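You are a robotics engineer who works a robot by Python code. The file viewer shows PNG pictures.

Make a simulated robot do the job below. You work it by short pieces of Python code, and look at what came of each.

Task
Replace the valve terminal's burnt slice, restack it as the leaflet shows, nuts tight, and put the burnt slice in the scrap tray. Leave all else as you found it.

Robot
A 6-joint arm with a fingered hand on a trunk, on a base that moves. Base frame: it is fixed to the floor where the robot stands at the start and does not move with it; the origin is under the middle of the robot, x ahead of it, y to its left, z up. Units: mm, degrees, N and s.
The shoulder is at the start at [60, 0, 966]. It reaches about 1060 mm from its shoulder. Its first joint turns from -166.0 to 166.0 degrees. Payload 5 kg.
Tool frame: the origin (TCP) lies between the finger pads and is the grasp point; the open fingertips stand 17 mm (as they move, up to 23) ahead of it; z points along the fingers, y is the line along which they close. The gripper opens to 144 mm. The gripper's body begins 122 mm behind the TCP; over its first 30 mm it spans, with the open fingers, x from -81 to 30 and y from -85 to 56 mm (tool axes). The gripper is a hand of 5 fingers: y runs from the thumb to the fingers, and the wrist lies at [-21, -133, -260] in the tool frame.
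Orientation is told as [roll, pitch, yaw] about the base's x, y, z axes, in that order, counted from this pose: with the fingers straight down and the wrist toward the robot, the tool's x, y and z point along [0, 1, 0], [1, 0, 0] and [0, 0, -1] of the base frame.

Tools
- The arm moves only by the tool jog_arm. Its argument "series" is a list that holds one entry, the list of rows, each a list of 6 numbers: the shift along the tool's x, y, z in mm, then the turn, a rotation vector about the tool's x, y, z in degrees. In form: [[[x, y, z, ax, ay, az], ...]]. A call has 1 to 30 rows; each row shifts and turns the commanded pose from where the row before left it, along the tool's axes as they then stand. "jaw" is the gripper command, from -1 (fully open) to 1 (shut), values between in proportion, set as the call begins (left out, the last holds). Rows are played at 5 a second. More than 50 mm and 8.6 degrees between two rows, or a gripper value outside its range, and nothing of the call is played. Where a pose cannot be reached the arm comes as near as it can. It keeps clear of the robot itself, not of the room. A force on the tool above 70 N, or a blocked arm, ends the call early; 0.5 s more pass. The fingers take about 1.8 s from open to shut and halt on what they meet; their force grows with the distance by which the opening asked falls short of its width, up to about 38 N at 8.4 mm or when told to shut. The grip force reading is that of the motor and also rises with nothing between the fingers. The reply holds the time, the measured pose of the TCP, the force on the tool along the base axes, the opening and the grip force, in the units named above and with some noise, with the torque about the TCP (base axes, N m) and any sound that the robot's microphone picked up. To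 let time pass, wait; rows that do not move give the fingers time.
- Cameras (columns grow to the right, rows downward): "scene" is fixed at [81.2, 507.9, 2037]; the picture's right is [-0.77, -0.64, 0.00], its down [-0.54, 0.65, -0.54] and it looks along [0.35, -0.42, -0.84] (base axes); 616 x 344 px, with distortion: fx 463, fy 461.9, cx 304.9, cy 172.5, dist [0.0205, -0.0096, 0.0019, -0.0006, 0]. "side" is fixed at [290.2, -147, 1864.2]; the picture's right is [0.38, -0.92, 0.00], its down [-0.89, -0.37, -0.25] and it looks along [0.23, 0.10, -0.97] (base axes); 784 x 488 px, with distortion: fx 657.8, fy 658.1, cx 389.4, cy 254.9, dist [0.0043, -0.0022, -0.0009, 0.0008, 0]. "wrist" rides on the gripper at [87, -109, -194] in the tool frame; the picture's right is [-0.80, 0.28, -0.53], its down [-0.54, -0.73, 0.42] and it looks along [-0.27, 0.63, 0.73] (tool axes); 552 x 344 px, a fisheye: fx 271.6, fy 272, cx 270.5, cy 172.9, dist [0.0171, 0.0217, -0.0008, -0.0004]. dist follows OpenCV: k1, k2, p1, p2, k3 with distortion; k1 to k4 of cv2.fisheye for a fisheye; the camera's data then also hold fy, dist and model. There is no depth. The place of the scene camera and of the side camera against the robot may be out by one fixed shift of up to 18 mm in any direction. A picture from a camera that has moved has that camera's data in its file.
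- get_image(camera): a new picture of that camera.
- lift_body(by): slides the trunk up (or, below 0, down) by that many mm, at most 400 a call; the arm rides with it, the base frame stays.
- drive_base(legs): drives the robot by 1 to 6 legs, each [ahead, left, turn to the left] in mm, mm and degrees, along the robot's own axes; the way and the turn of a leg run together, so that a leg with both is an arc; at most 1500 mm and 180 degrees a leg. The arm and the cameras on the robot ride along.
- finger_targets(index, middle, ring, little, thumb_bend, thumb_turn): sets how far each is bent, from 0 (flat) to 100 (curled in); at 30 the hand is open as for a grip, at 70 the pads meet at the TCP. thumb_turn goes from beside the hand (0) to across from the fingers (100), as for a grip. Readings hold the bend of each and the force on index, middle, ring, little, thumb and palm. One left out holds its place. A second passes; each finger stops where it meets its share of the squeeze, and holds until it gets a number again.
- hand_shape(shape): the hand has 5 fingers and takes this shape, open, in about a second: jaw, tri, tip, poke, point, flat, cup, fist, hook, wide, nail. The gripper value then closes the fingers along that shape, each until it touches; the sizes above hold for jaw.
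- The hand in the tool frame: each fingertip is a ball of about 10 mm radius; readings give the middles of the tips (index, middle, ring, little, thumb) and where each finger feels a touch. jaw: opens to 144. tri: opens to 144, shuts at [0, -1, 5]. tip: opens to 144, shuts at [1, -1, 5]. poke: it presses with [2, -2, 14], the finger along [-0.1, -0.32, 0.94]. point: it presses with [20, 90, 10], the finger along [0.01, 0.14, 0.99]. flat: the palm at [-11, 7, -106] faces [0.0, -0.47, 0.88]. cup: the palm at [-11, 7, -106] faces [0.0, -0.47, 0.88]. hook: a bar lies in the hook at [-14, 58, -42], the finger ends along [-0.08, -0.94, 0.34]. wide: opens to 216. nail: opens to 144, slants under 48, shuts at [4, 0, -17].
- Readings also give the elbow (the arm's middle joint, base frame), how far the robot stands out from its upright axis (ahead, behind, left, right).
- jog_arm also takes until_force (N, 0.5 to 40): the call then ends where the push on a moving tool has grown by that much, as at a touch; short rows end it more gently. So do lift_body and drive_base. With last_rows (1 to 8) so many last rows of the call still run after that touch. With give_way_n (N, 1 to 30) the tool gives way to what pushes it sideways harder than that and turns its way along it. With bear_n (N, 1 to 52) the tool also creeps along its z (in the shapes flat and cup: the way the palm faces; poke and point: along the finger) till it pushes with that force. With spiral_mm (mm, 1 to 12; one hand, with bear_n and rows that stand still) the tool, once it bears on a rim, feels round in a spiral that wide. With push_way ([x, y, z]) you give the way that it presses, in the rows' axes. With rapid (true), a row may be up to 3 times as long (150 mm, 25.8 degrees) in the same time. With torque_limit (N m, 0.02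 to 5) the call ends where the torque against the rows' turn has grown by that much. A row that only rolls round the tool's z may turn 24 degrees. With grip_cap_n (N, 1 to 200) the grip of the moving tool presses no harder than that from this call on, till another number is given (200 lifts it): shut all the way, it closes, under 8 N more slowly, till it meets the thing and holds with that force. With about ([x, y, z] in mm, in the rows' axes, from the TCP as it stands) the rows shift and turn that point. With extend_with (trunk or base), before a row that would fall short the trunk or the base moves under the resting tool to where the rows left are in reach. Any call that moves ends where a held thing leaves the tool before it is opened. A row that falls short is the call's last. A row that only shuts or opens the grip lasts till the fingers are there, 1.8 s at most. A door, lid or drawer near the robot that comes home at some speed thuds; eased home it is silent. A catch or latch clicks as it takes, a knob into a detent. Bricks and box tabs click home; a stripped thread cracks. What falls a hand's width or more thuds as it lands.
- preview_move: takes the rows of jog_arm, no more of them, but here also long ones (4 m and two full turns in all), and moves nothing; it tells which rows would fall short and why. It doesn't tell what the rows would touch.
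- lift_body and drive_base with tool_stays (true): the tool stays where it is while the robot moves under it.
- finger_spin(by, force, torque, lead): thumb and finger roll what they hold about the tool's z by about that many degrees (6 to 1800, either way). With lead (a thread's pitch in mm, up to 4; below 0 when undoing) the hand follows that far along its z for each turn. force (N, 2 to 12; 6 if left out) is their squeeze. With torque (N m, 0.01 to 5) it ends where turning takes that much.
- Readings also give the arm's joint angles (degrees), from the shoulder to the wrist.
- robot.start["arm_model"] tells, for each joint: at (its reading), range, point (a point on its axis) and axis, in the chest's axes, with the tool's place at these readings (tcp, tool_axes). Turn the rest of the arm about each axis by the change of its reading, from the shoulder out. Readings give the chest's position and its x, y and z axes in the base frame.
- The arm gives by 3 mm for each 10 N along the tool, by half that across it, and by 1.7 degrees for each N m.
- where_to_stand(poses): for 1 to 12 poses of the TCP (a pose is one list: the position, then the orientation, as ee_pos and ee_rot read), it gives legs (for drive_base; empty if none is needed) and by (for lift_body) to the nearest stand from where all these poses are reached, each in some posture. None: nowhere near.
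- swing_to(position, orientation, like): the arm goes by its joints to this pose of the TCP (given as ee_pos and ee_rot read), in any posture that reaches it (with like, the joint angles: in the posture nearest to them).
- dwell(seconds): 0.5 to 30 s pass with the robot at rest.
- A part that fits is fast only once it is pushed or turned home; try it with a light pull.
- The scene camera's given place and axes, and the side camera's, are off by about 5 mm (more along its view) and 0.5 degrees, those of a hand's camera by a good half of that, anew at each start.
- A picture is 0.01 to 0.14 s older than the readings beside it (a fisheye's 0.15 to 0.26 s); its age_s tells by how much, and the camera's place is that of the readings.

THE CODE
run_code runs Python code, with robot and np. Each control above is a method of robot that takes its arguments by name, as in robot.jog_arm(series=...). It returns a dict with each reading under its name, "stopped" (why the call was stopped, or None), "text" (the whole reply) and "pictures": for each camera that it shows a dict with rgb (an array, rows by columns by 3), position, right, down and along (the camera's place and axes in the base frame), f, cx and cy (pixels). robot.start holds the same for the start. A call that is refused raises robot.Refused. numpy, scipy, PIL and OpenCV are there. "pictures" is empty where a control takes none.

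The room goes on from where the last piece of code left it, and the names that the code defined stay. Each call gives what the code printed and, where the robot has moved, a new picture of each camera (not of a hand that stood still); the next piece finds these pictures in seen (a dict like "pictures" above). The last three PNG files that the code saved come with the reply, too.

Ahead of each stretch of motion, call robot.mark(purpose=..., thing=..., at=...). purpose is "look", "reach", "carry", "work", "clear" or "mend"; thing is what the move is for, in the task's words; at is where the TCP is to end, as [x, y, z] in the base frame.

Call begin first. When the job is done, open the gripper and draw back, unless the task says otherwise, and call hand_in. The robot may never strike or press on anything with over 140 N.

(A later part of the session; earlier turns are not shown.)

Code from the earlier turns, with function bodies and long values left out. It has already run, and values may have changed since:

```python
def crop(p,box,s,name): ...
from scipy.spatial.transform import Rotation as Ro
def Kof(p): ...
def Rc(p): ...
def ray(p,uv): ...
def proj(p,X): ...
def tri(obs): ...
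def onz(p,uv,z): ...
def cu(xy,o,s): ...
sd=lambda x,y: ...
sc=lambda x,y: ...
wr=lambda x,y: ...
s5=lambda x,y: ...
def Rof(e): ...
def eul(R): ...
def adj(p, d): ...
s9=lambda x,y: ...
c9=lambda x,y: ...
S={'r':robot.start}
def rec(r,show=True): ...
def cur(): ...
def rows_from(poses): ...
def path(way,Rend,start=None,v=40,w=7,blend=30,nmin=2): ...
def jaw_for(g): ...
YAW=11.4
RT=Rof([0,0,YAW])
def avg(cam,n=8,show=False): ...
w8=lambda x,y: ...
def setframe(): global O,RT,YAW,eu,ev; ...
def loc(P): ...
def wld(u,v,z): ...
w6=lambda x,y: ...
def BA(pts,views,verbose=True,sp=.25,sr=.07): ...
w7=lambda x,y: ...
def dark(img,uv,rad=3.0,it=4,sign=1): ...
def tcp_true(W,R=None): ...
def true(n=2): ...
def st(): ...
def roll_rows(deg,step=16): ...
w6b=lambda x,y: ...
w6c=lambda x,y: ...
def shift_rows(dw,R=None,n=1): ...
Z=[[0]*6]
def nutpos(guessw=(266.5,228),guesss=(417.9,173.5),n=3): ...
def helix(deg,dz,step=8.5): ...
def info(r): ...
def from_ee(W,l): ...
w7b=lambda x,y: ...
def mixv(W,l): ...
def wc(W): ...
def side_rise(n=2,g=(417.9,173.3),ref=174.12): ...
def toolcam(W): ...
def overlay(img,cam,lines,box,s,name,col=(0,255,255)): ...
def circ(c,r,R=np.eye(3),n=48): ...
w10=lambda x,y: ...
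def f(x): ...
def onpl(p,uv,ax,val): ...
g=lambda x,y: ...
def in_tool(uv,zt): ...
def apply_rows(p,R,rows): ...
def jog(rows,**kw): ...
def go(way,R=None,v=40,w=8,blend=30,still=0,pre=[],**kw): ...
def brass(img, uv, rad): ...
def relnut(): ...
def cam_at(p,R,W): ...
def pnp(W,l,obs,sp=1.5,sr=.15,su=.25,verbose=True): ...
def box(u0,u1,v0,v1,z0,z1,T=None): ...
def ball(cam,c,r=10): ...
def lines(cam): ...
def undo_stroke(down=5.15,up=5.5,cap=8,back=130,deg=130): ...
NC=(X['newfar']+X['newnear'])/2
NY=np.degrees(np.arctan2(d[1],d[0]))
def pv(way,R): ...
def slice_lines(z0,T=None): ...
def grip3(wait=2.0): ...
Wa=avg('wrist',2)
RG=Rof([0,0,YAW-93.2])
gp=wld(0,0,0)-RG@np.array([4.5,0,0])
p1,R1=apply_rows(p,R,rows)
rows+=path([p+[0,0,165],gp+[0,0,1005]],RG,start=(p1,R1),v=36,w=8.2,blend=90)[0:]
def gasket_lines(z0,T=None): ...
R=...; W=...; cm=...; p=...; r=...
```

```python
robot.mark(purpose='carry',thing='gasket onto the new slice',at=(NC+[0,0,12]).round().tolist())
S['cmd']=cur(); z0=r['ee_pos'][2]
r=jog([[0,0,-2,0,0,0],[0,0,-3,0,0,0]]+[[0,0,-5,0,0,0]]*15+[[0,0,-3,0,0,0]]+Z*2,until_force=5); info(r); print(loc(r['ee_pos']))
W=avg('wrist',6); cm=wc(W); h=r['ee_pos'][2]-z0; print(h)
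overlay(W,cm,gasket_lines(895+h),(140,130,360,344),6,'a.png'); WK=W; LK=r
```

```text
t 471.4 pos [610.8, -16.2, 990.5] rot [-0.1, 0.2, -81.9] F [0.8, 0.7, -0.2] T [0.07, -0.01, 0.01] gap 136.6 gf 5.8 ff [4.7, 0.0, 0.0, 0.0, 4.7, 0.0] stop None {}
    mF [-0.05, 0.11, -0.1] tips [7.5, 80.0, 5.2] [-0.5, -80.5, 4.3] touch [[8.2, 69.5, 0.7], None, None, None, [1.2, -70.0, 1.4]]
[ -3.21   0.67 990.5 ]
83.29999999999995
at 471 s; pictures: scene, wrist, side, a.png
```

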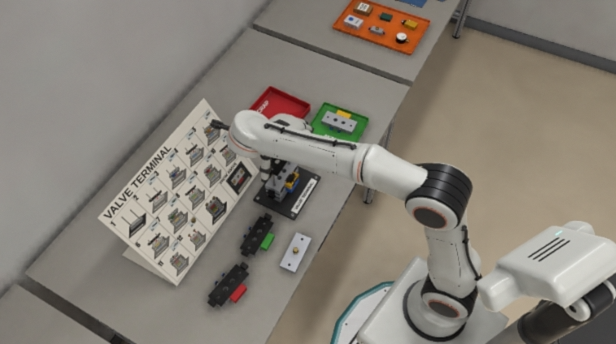

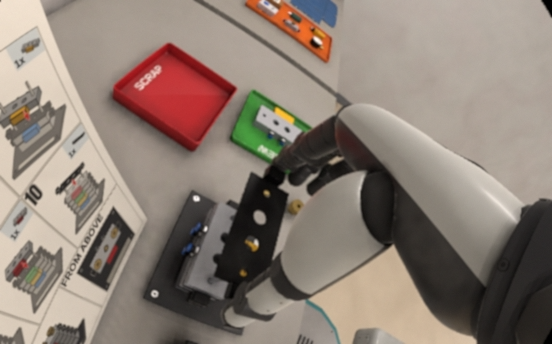

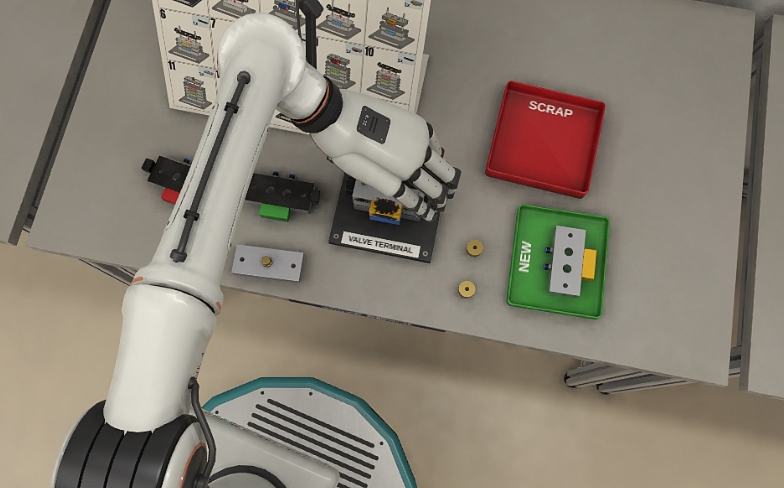

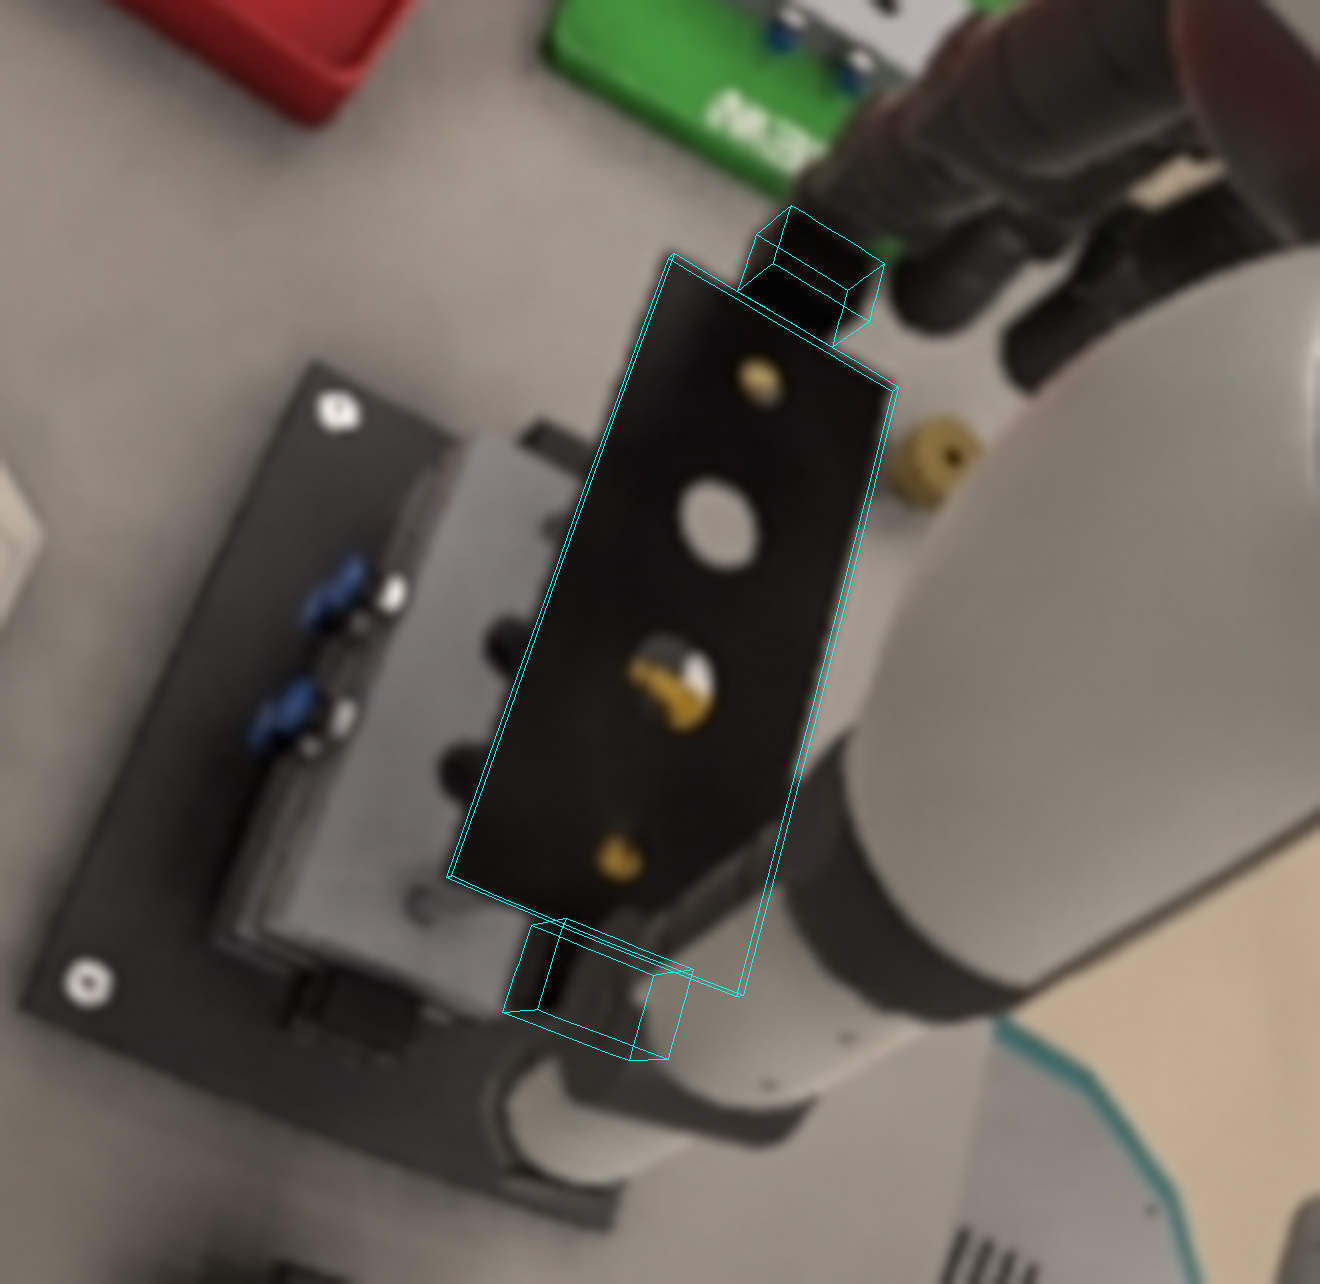

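```python
TC=toolcam(W)
hp=[cu(a,(140,130),6) for a in [(760,381),(719,524),(673,682),(619,858)]]
HT=np.array([onz(TC,a,11.2) for a in hp]); print(HT,np.linalg.norm(HT[0]-HT[3]))
gc=HT.mean(0); d=HT[0]-HT[3]; ga=np.degrees(np.arctan2(d[0],d[1])); print(gc,ga)
RN=Rof([0,0,NY-ga])
tp=NC-RN@np.array([gc[0],gc[1],12.2]); print(tp)
S['cmd']=cur()
r=go([tp+[0,20,140],tp+[0,0,22]],RN,v=30,w=7,blend=100,still=3); info(r)
W=avg('wrist',6); crop(W,(140,130,360,344),6,'a.png'); WK2=W; LK2=r
```

```text
[[  8.51  42.42  11.2 ]
 [  6.44  14.43  11.2 ]
 [  4.48 -13.56  11.2 ]
 [  2.86 -42.27  11.2 ]] 84.87867637148015
[ 5.57  0.26 11.2 ] 3.815382605634662
[ 629.85 -323.6   855.8 ]
t 476.1 pos [626.9, -324.6, 878.6] rot [-0.3, -0.1, 9.4] F [-0.4, 1.1, -0.8] T [-0.03, 0.0, 0.01] gap 136.1 gf 5.5 ff [6.1, 0.0, 0.1, 0.0, 6.5, 0.0] stop None {}
    mF [0.12, 0.09, -0.57] tips [9.5, 78.4, 5.5] [0.5, -81.4, 3.0] touch [[8.1, 69.0, 2.8], None, None, None, [-0.4, -71.3, 0.3]]
at 476 s; pictures: scene, wrist, side, a.png
```

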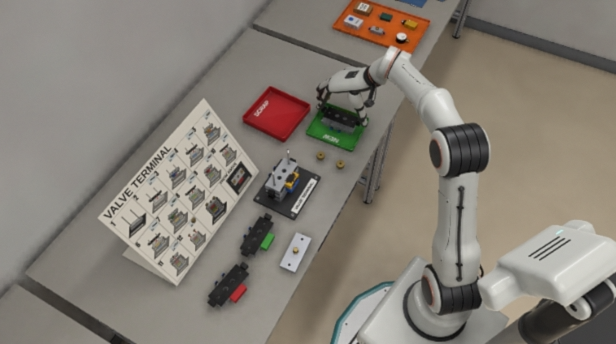

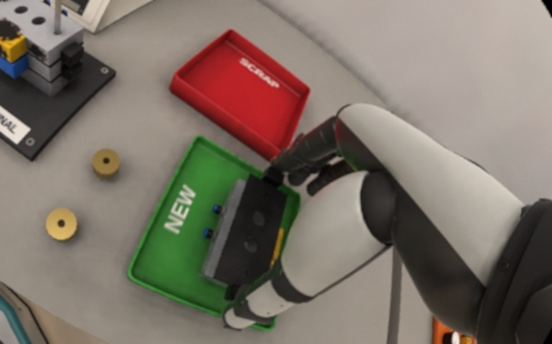

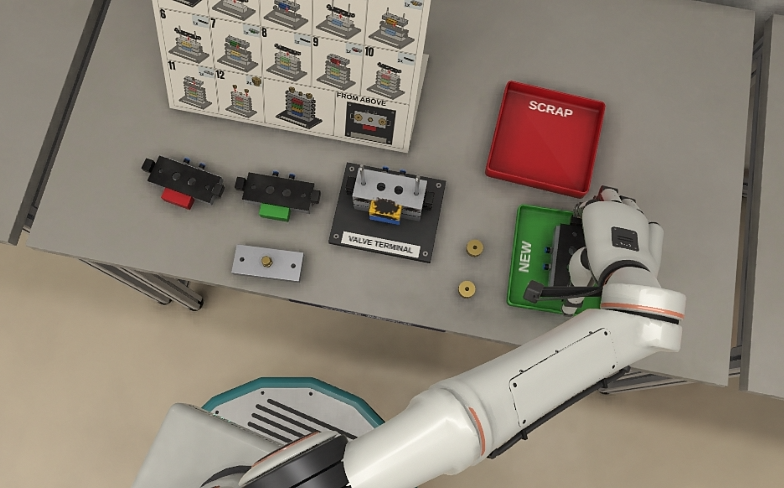

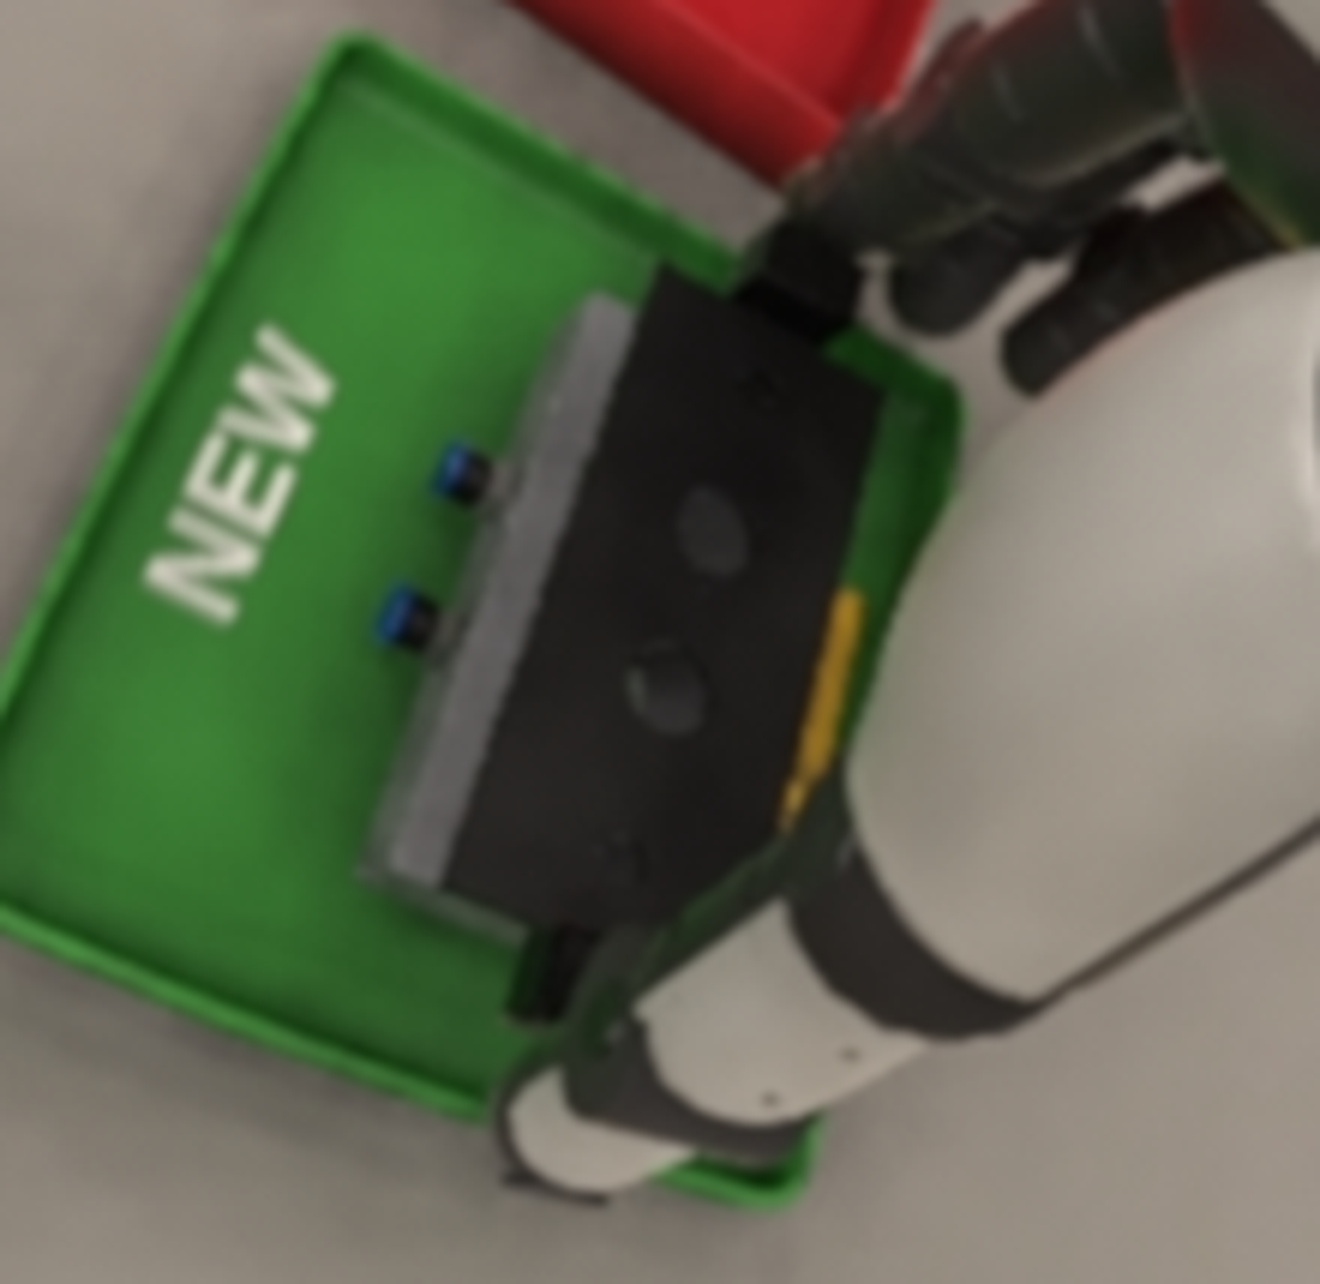

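```python
k=lambda x,y:cu((x,y),(140,130),6)
zt=r['ee_pos'][2]-843.6
A1,A2=onz(TC,k(597,290),zt),onz(TC,k(388,862),zt); print('slice',A1,A2,np.linalg.norm(A1-A2))
for zg in (10.2,11.5,13):
    G1,G2,G3=onz(TC,k(660,262),zg),onz(TC,k(440,887),zg),onz(TC,k(888,400),zg); print('gasket',G1,G2,G3,np.linalg.norm(G1-G2),np.linalg.norm(G1-G3))
print([onz(TC,k(*a),11.8) for a in [(712,530),(667,688)]])
p,R=cur(); print('slice pred',[R.T@(NC+Ro.from_euler('z',NY,degrees=True).apply([s*55,24,0])-p) for s in (1,-1)])
def enh(W,box,s,name,lo=0,hi=120,g=.8):
    a=np.clip((W['rgb'].astype(float)-lo)/(hi-lo),0,1)**g*255; crop(a.astype(np.uint8),box,s,name)
enh(W,(190,160,300,310),9,'a.png',10,130)
```

```text
slice [35.   57.12 35.  ] [ 27.46 -51.98  35.  ] 109.3597208951532
gasket [33.01 51.05 10.2 ] [ 25.97 -58.16  10.2 ] [-14.84  53.28  10.2 ] 109.42793457244751 47.89681969186509
gasket [32.66 52.06 11.5 ] [ 25.58 -57.82  11.5 ] [-15.48  54.31  11.5 ] 110.10681200761354 48.193965664984916
gasket [32.27 53.23 13.  ] [ 25.14 -57.43  13.  ] [-16.22  55.5   13.  ] 110.89013212511274 48.536826403200074
[array([ 6.96, 13.17, 11.8 ]), array([  4.81, -14.64,  11.8 ])]
slice pred [array([34.19, 56.35, 34.92]), array([ 26.2 , -53.36,  34.77])]
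at 476 s; pictures: a.png
```

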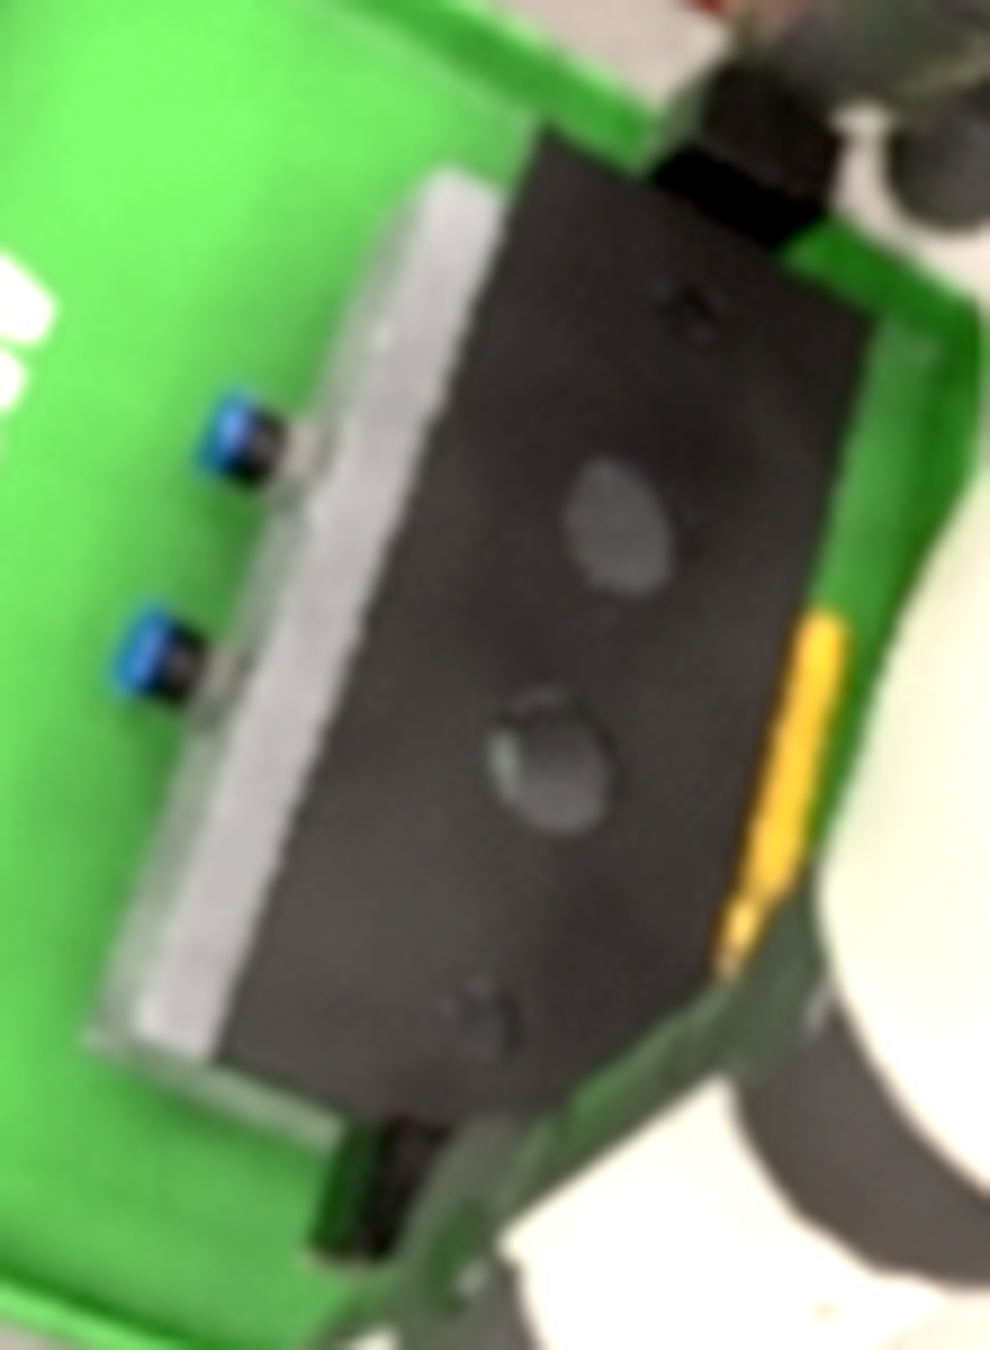

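```python
r=jog([[.8,2.4,4,0,0,0],[.9,2.8,7,0,0,0],[0,0,5,0,0,0],[0,0,2.5,0,0,0]]+Z*3); info(r)
W=avg('wrist',8); enh(W,(190,160,300,310),9,'a.png',10,130)
p,R=cur(); print('slice pred',[R.T@(NC+Ro.from_euler('z',NY,degrees=True).apply([s*55,24,0])-p) for s in (1,-1)])
```

```text
t 477.6 pos [631.9, -322.9, 859.8] rot [-0.3, -0.1, 9.4] F [-0.6, 0.1, -0.8] T [0.0, 0.02, -0.03] gap 135.5 gf 5.3 ff [6.0, 0.0, 0.0, 0.1, 6.6, 0.0] stop None {}
    mF [0.29, 0.04, -0.16] tips [9.5, 78.4, 5.5] [1.4, -81.3, 3.7] touch [[9.4, 69.9, 3.3], None, None, None, [1.2, -70.6, 1.0]]
slice pred [array([33.23, 51.17, 16.12]), array([ 25.24, -58.54,  15.97])]
at 478 s; pictures: scene, wrist, side, a.png
```

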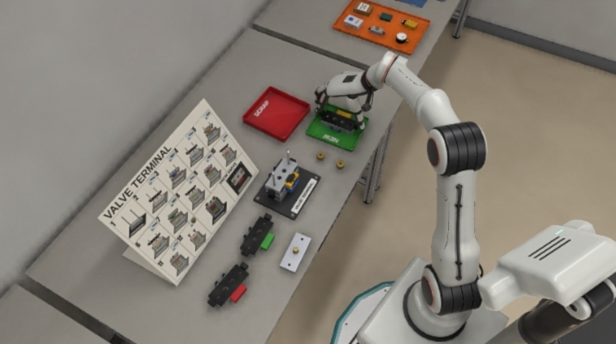

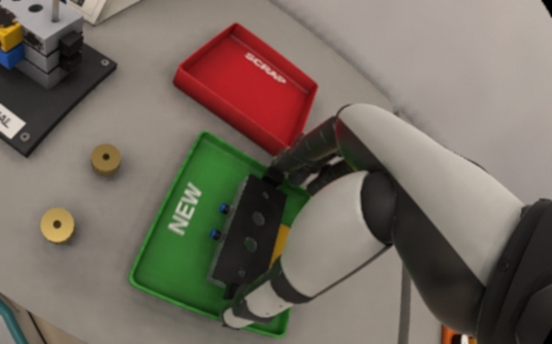

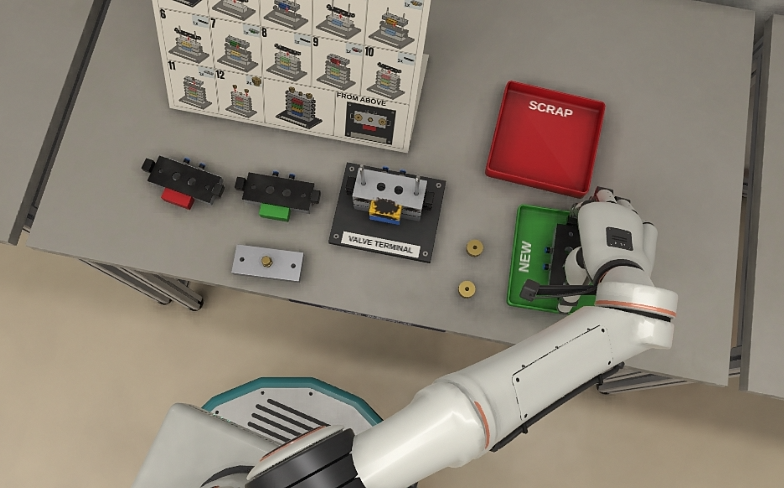

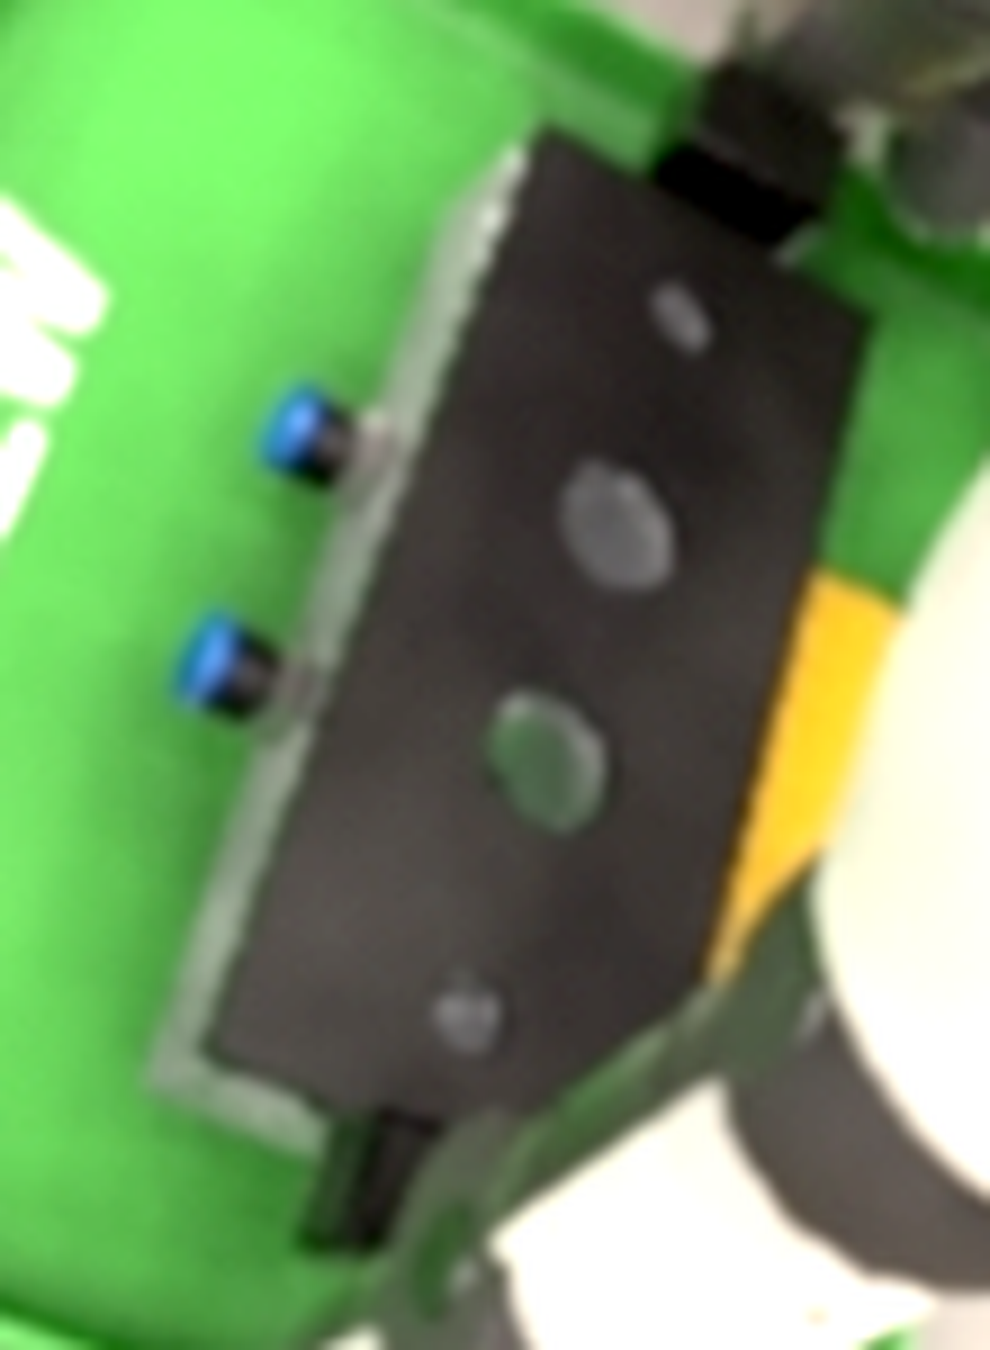

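```python
k9=lambda x,y:cu((x,y),(190,160),9)
def blue(img,uv,rad=6):
    a=img.astype(float); m=a[...,2]-np.maximum(a[...,0],a[...,1]); ys,xs=np.mgrid[:a.shape[0],:a.shape[1]]
    w=np.clip(m-8,0,None)*(np.hypot(xs-uv[0],ys-uv[1])<rad); return np.array([(w*xs).sum(),(w*ys).sum()])/w.sum()
zt1=878.6-843.6; zt2=859.8-843.6
print('before',[onz(TC,blue(WK2['rgb'],k9(*a)),zt1+8) for a in [(228,435),(142,652)]],onz(TC,k9(88,1040),zt1+19),onz(TC,k9(440,165),zt1),onz(TC,k9(132,1025),zt1))
print('now   ',[onz(TC,blue(W['rgb'],k9(*a)),zt2+8) for a in [(293,428),(205,658)]],onz(TC,k9(148,1082),zt2+19),onz(TC,k9(452,205),zt2+19),onz(TC,k9(512,147),zt2))
for zg in (11.5,13): print('gasket',[onz(TC,k9(*a),zg) for a in [(545,125),(205,1052),(872,318)]],[onz(TC,k9(*a),zg+.5) for a in [(681,317),(617,526),(546,760),(467,1018)]])
```

```text
before [array([42.23, 15.54, 43.  ]), array([ 40.2 , -13.14,  43.  ])] [ 26.18 -51.03  54.  ] [35.61 56.68 35.  ] [ 27.38 -52.16  35.  ]
now    [array([39.79, 10.01, 24.2 ]), array([ 37.52, -17.77,  24.2 ])] [ 23.54 -56.61  35.2 ] [32.14 52.85 35.2 ] [33.24 50.66 16.2 ]
gasket [array([32.04, 52.21, 11.5 ]), array([ 26.32, -57.32,  11.5 ]), array([-13.75,  54.99,  11.5 ])] [array([ 8.56, 40.54, 12.  ]), array([ 6.95, 13.12, 12.  ]), array([  5.26, -14.6 ,  12.  ]), array([  3.6 , -42.62,  12.  ])]
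gasket [array([31.64, 53.38, 13.  ]), array([ 25.88, -56.93,  13.  ]), array([-14.48,  56.18,  13.  ])] [array([ 7.99, 41.62, 13.5 ]), array([ 6.37, 14.01, 13.5 ]), array([  4.67, -13.9 ,  13.5 ]), array([  3.  , -42.12,  13.5 ])]
at 478 s; pictures: none, as the robot has not moved
```

```python
r=jog([[-.6,-.3,.8,0,0,-.9]]+[[0,0,.8,0,0,0]]*8,until_force=2.0,about=[5.5,0,0]); info(r)
r=rec(robot.dwell(seconds=0.5))
W=avg('wrist',8); enh(W,(190,160,300,310),9,'a.png',10,130)
zt2=r['ee_pos'][2]-843.6
print('now   ',[onz(TC,blue(W['rgb'],k9(*a)),zt2+8) for a in [(300,420),(215,655)]])
```

```text
t 479.3 pos [631.1, -322.9, 857.7] rot [-0.2, -0.2, 10.3] F [-0.2, 0.3, 1.6] T [0.05, -0.08, 0.02] gap 136.8 gf 6.3 ff [6.7, 0.0, 0.0, 0.0, 6.8, 0.0] stop stopped in row 6: the force on the tool changed by as much as was asked; the commanded pose now lies on the row's line, as far along as the tool got {}
    mF None tips [9.5, 78.4, 5.5] [0.0, -81.7, 3.2] touch [[8.3, 68.9, 2.5], None, None, None, [1.5, -70.6, 1.5]]
t 479.8 pos [631.2, -322.9, 857.7] rot [-0.2, -0.2, 10.3] F [0.2, -0.7, 1.9] T [0.01, -0.06, 0.01] gap 136.8 gf 5.9 ff [6.8, 0.1, 0.1, 0.0, 7.0, 0.1] stop None {}
now    [array([40.71, 10.06, 22.1 ]), array([ 38.81, -17.35,  22.1 ])]
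at 480 s; pictures: scene, wrist, side, a.png
```

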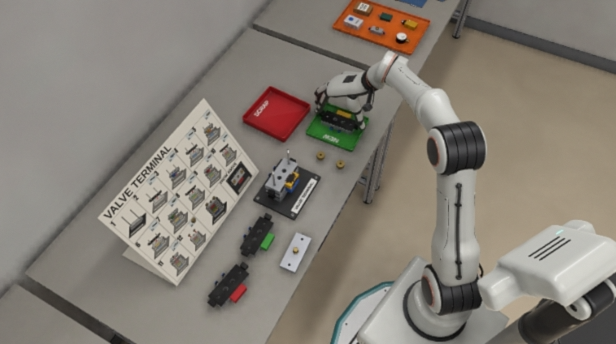

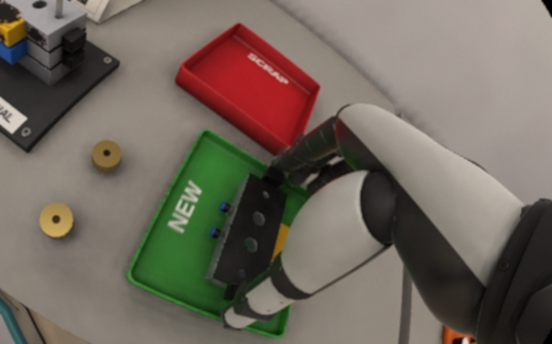

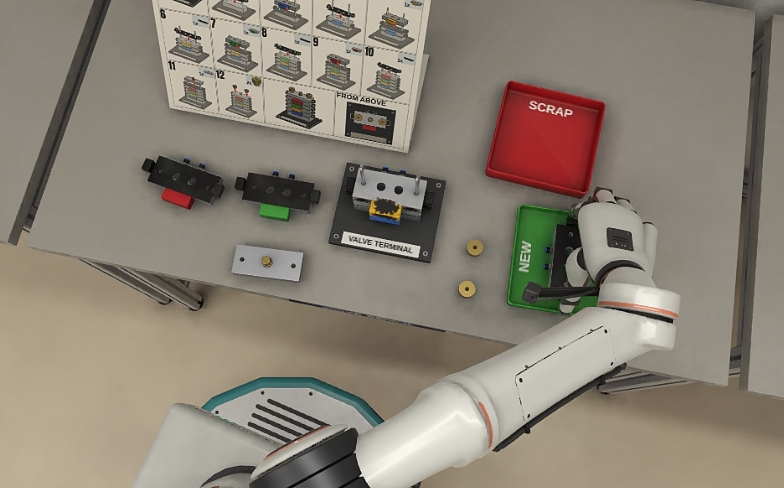

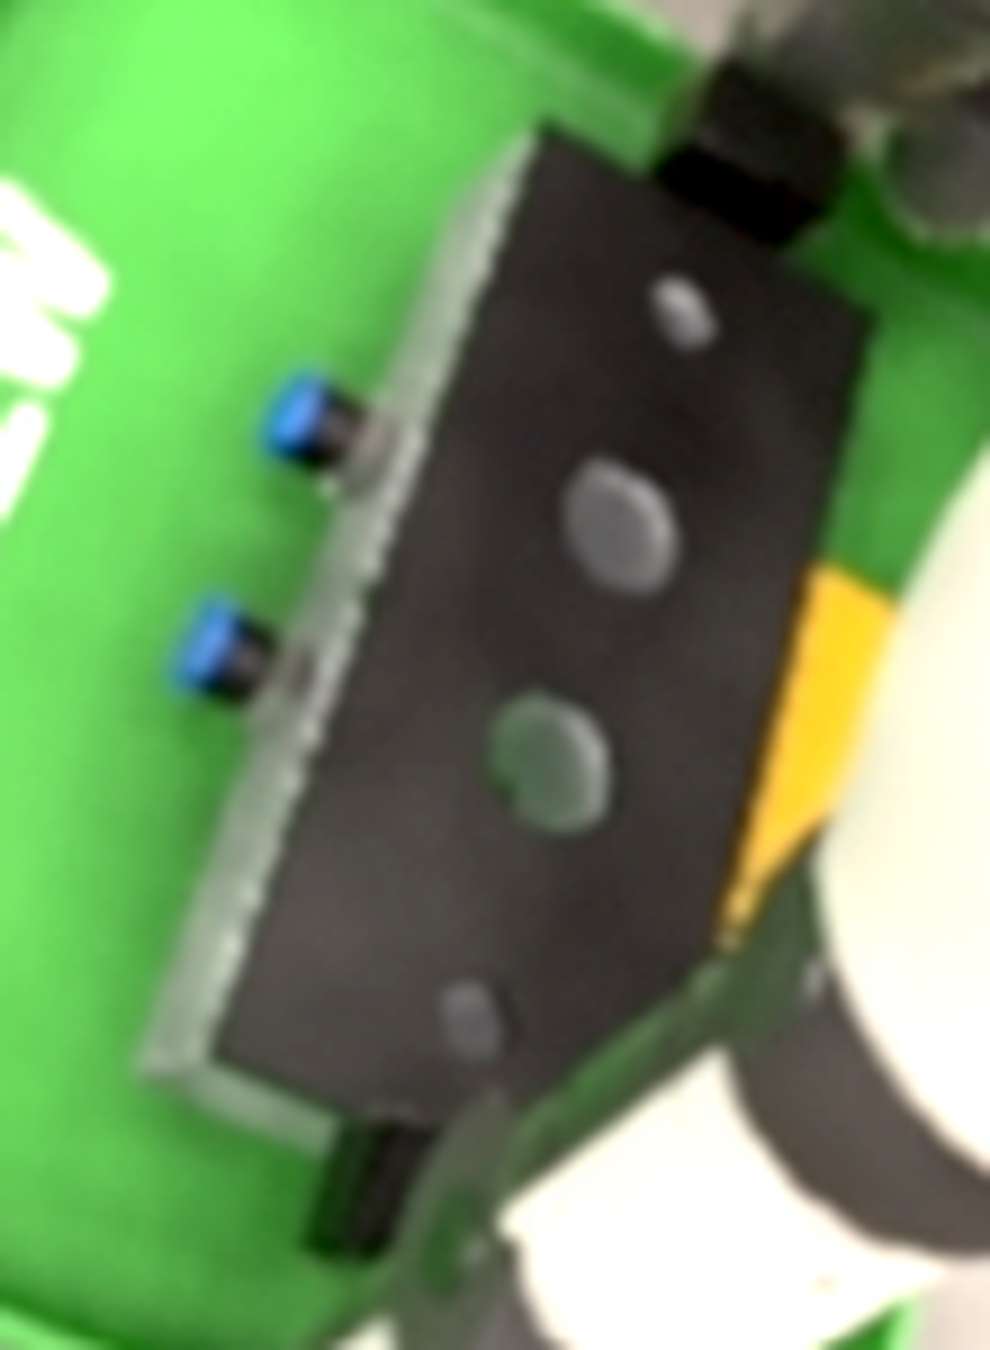

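```python
import inspect
print(cur())
```

```text
(array([ 631.2, -322.9,  857.7]), array([[-0.18,  0.98,  0.  ],
       [ 0.98,  0.18, -0.  ],
       [-0.  ,  0.  , -1.  ]]))
at 480 s; pictures: none, as the robot has not moved
```

```python
W=avg('wrist',8); Sd=avg('side',8); Sc=avg('scene',8)
crop(W,(0,0,552,344),2,'w.png'); crop(Sd,(0,0,784,488),1.6,'s.png'); crop(Sc,(0,0,616,344),2,'c.png')
print(S['r']['text'][:1500])
```

```text
time: 479.8
ee_pos: [631.2, -322.9, 857.7]
ee_rot: [-0.2, -0.2, 10.3]
force: [0.2, -0.7, 1.9]
mean force: [-0.44, -0.09, 1.34]
wrist_torque: [0.01, -0.06, 0.01]
finger_gap: 136.8
grasp_force: 5.9
shape: wide
bend: [31.0, 33.0, 35.0, 36.0, 27.0, 97.0]
finger forces: [6.8, 0.1, 0.1, 0.0, 7.0, 0.1]
fingertips: [[9.5, 78.4, 5.5], [-14.1, 77.1, 6.0], [-38.6, 73.2, 0.3], [-61.7, 73.1, -23.2], [0.0, -81.7, 3.2]]
touch: [[8.1, 69.6, 2.6], -, -, -, [1.1, -70.7, 2.2]]
joint angles: [39.6, 25.9, 0.0, 90.7, 26.9, 52.4, -88.6]
elbow: [206.9, -121.8, 1268.6]
trunk travel left (down, up): [-375.0, 215.0]
robot x, y, heading: [2.6, 0.8, 0.1]
stands out: [741.0, 319.0, 319.0, 429.0]
chest position: [1.1, -0.7, 965.8]
chest axes: [[1.0, 0.0, -0.0009], [0.0, 1.0, 0.0006], [0.0009, -0.0006, 1.0]]
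at 480 s; pictures: w.png, s.png, c.png
```

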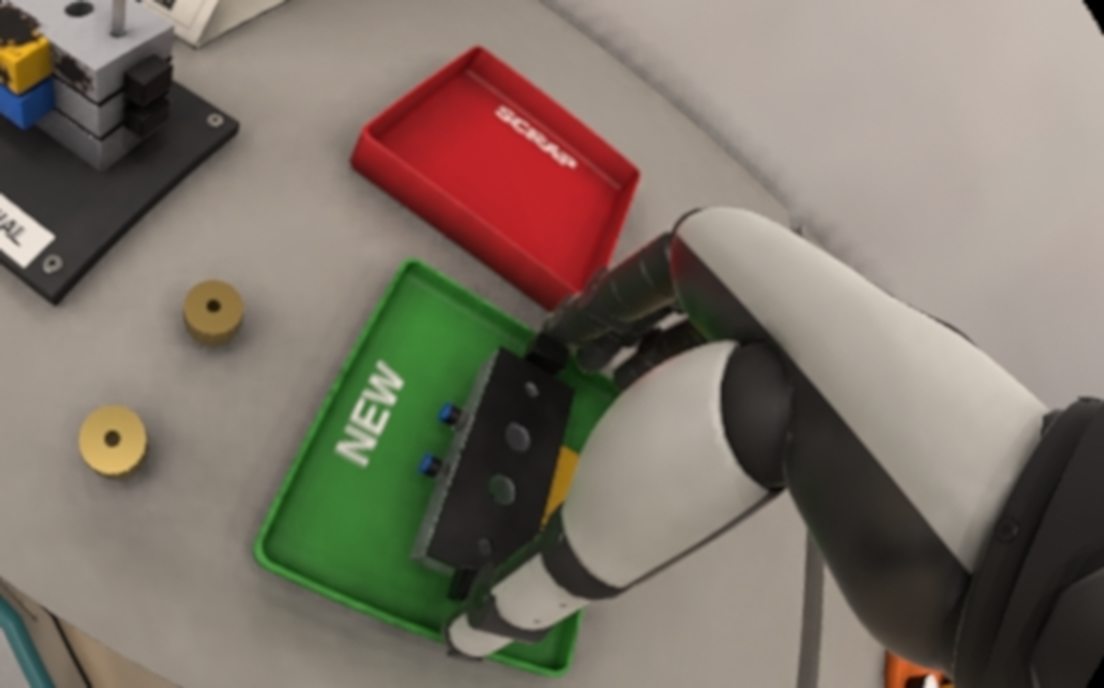

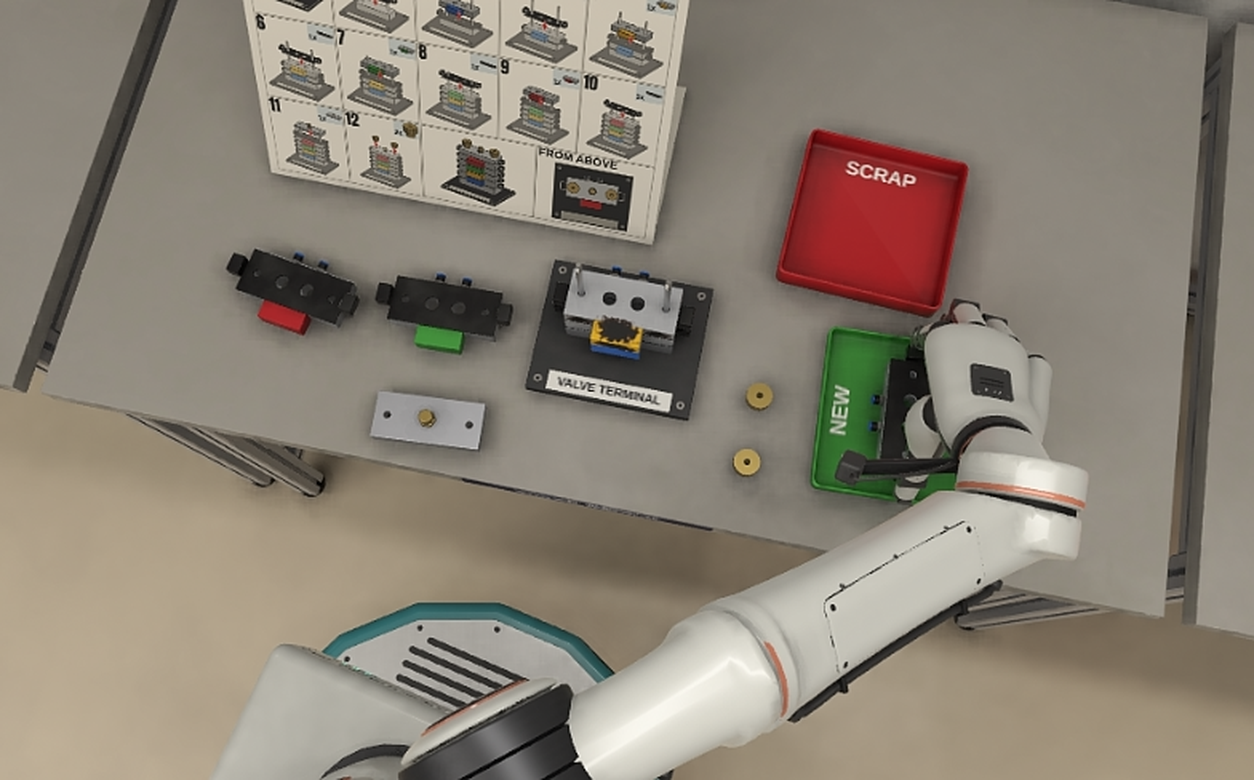

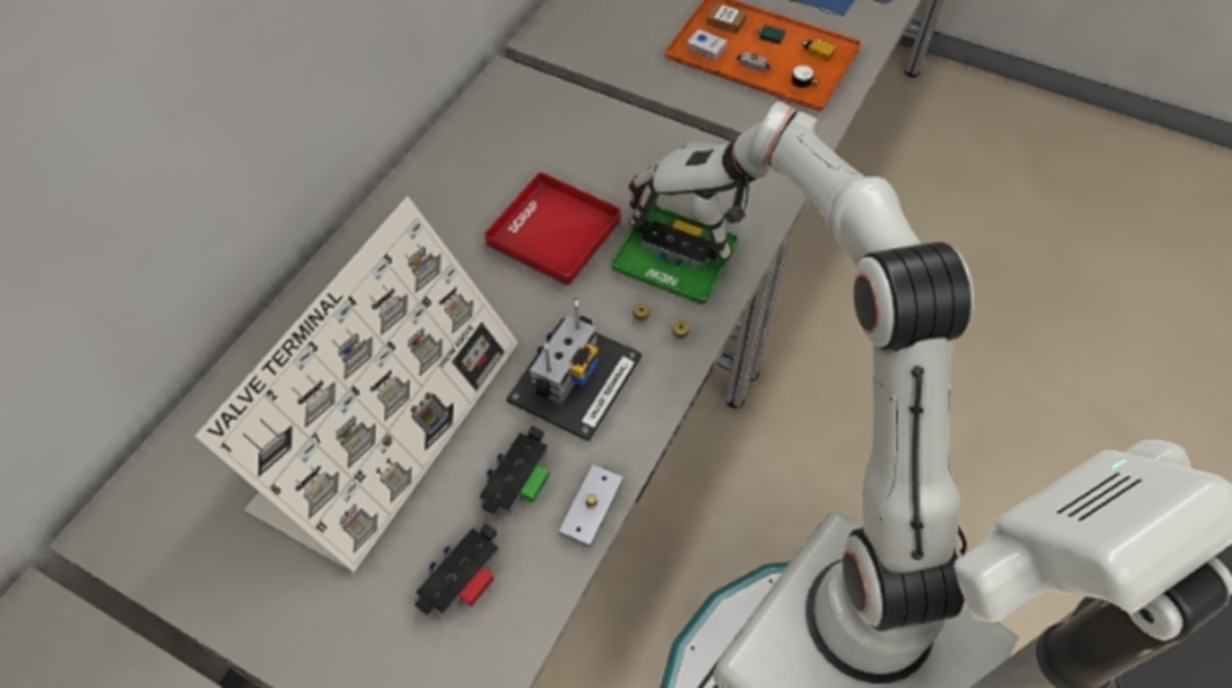

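```python
W=avg('wrist',16)
enh(W,(195,160,305,305),8,'w.png',0,150,.8)
crop(Sd,(520,180,610,320),8,'s.png')
```

```text
at 480 s; pictures: w.png, s.png
```

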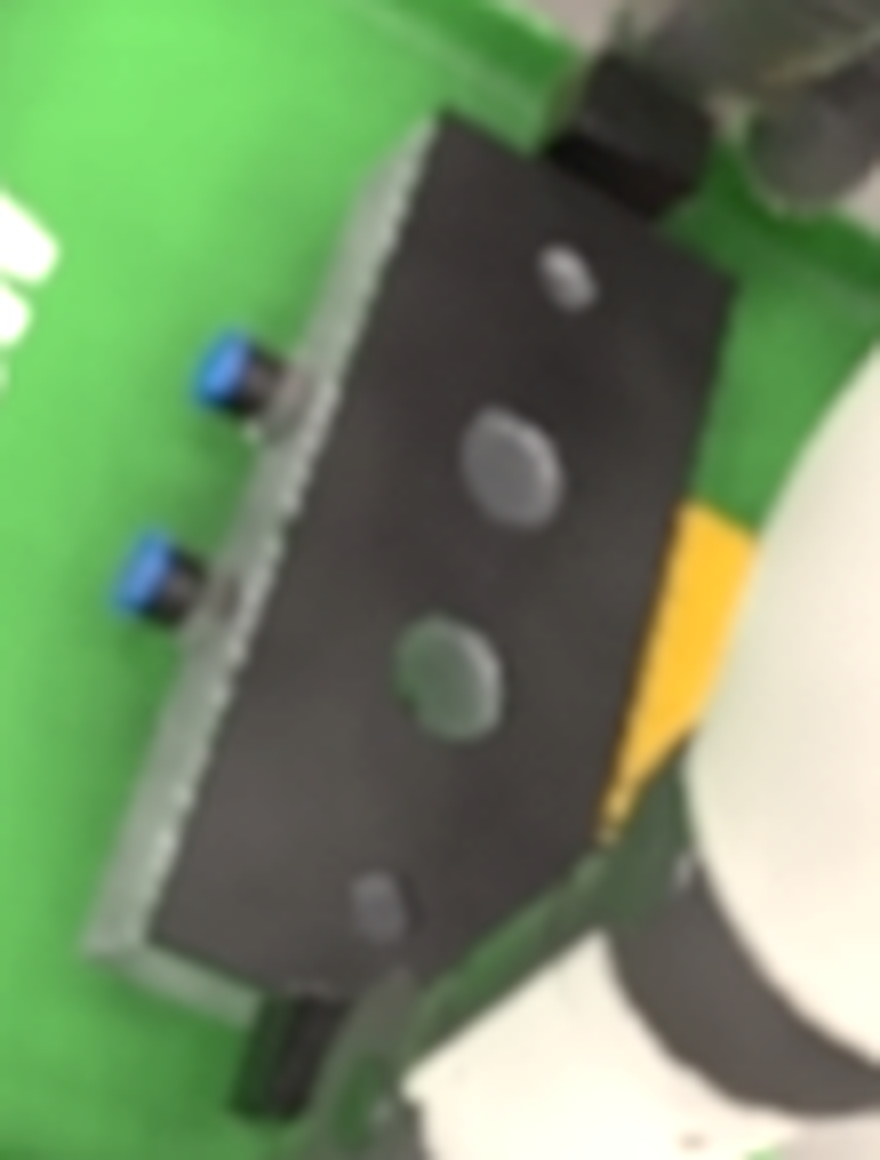

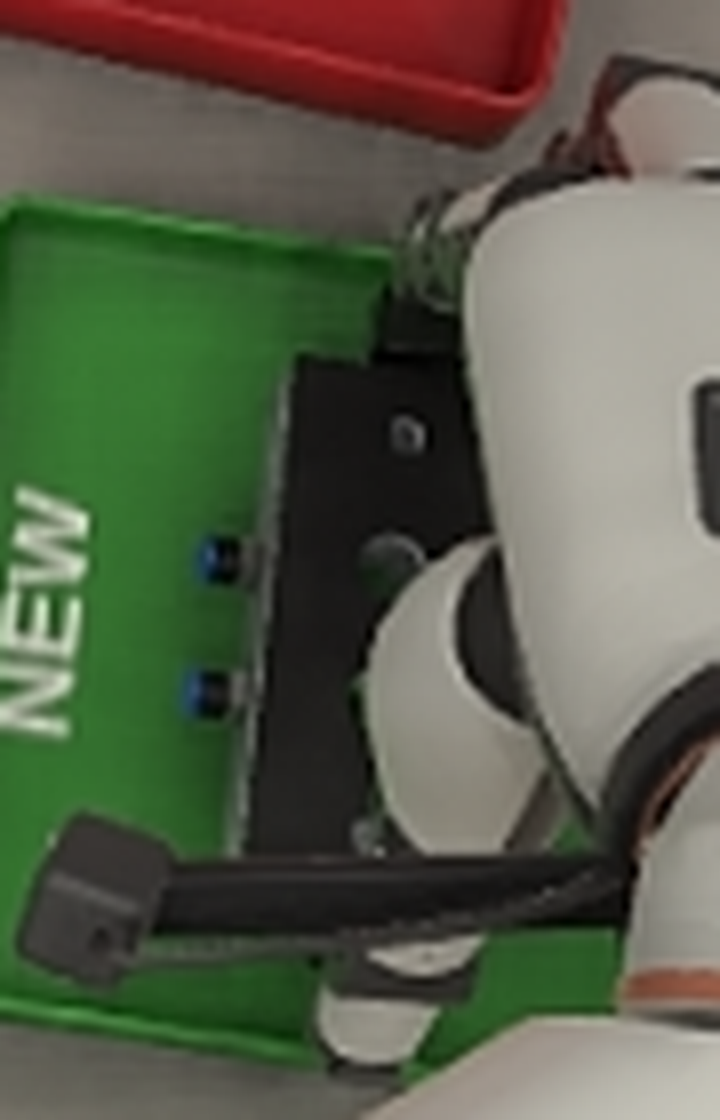

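```python
robot.mark(purpose='carry',thing='gasket onto the new slice',at=[630.8,-322.2,857.7])
r=jog([[0.8,-0.35,0,0,0,0]]+Z*3)
W=avg('wrist',16)
enh(W,(195,160,305,305),8,'w.png',0,150,.8)
```

```text
t 480.7 pos [631.6, -321.9, 858.3] rot [-0.1, -0.3, 10.2] F [0.2, -1.3, 0.6] T [-0.01, -0.08, 0.02] gap 136.8 gf 5.4 ff [6.9, 0.0, 0.0, 0.0, 7.0, 0.0] stop None {}
at 481 s; pictures: scene, wrist, side, w.png
```

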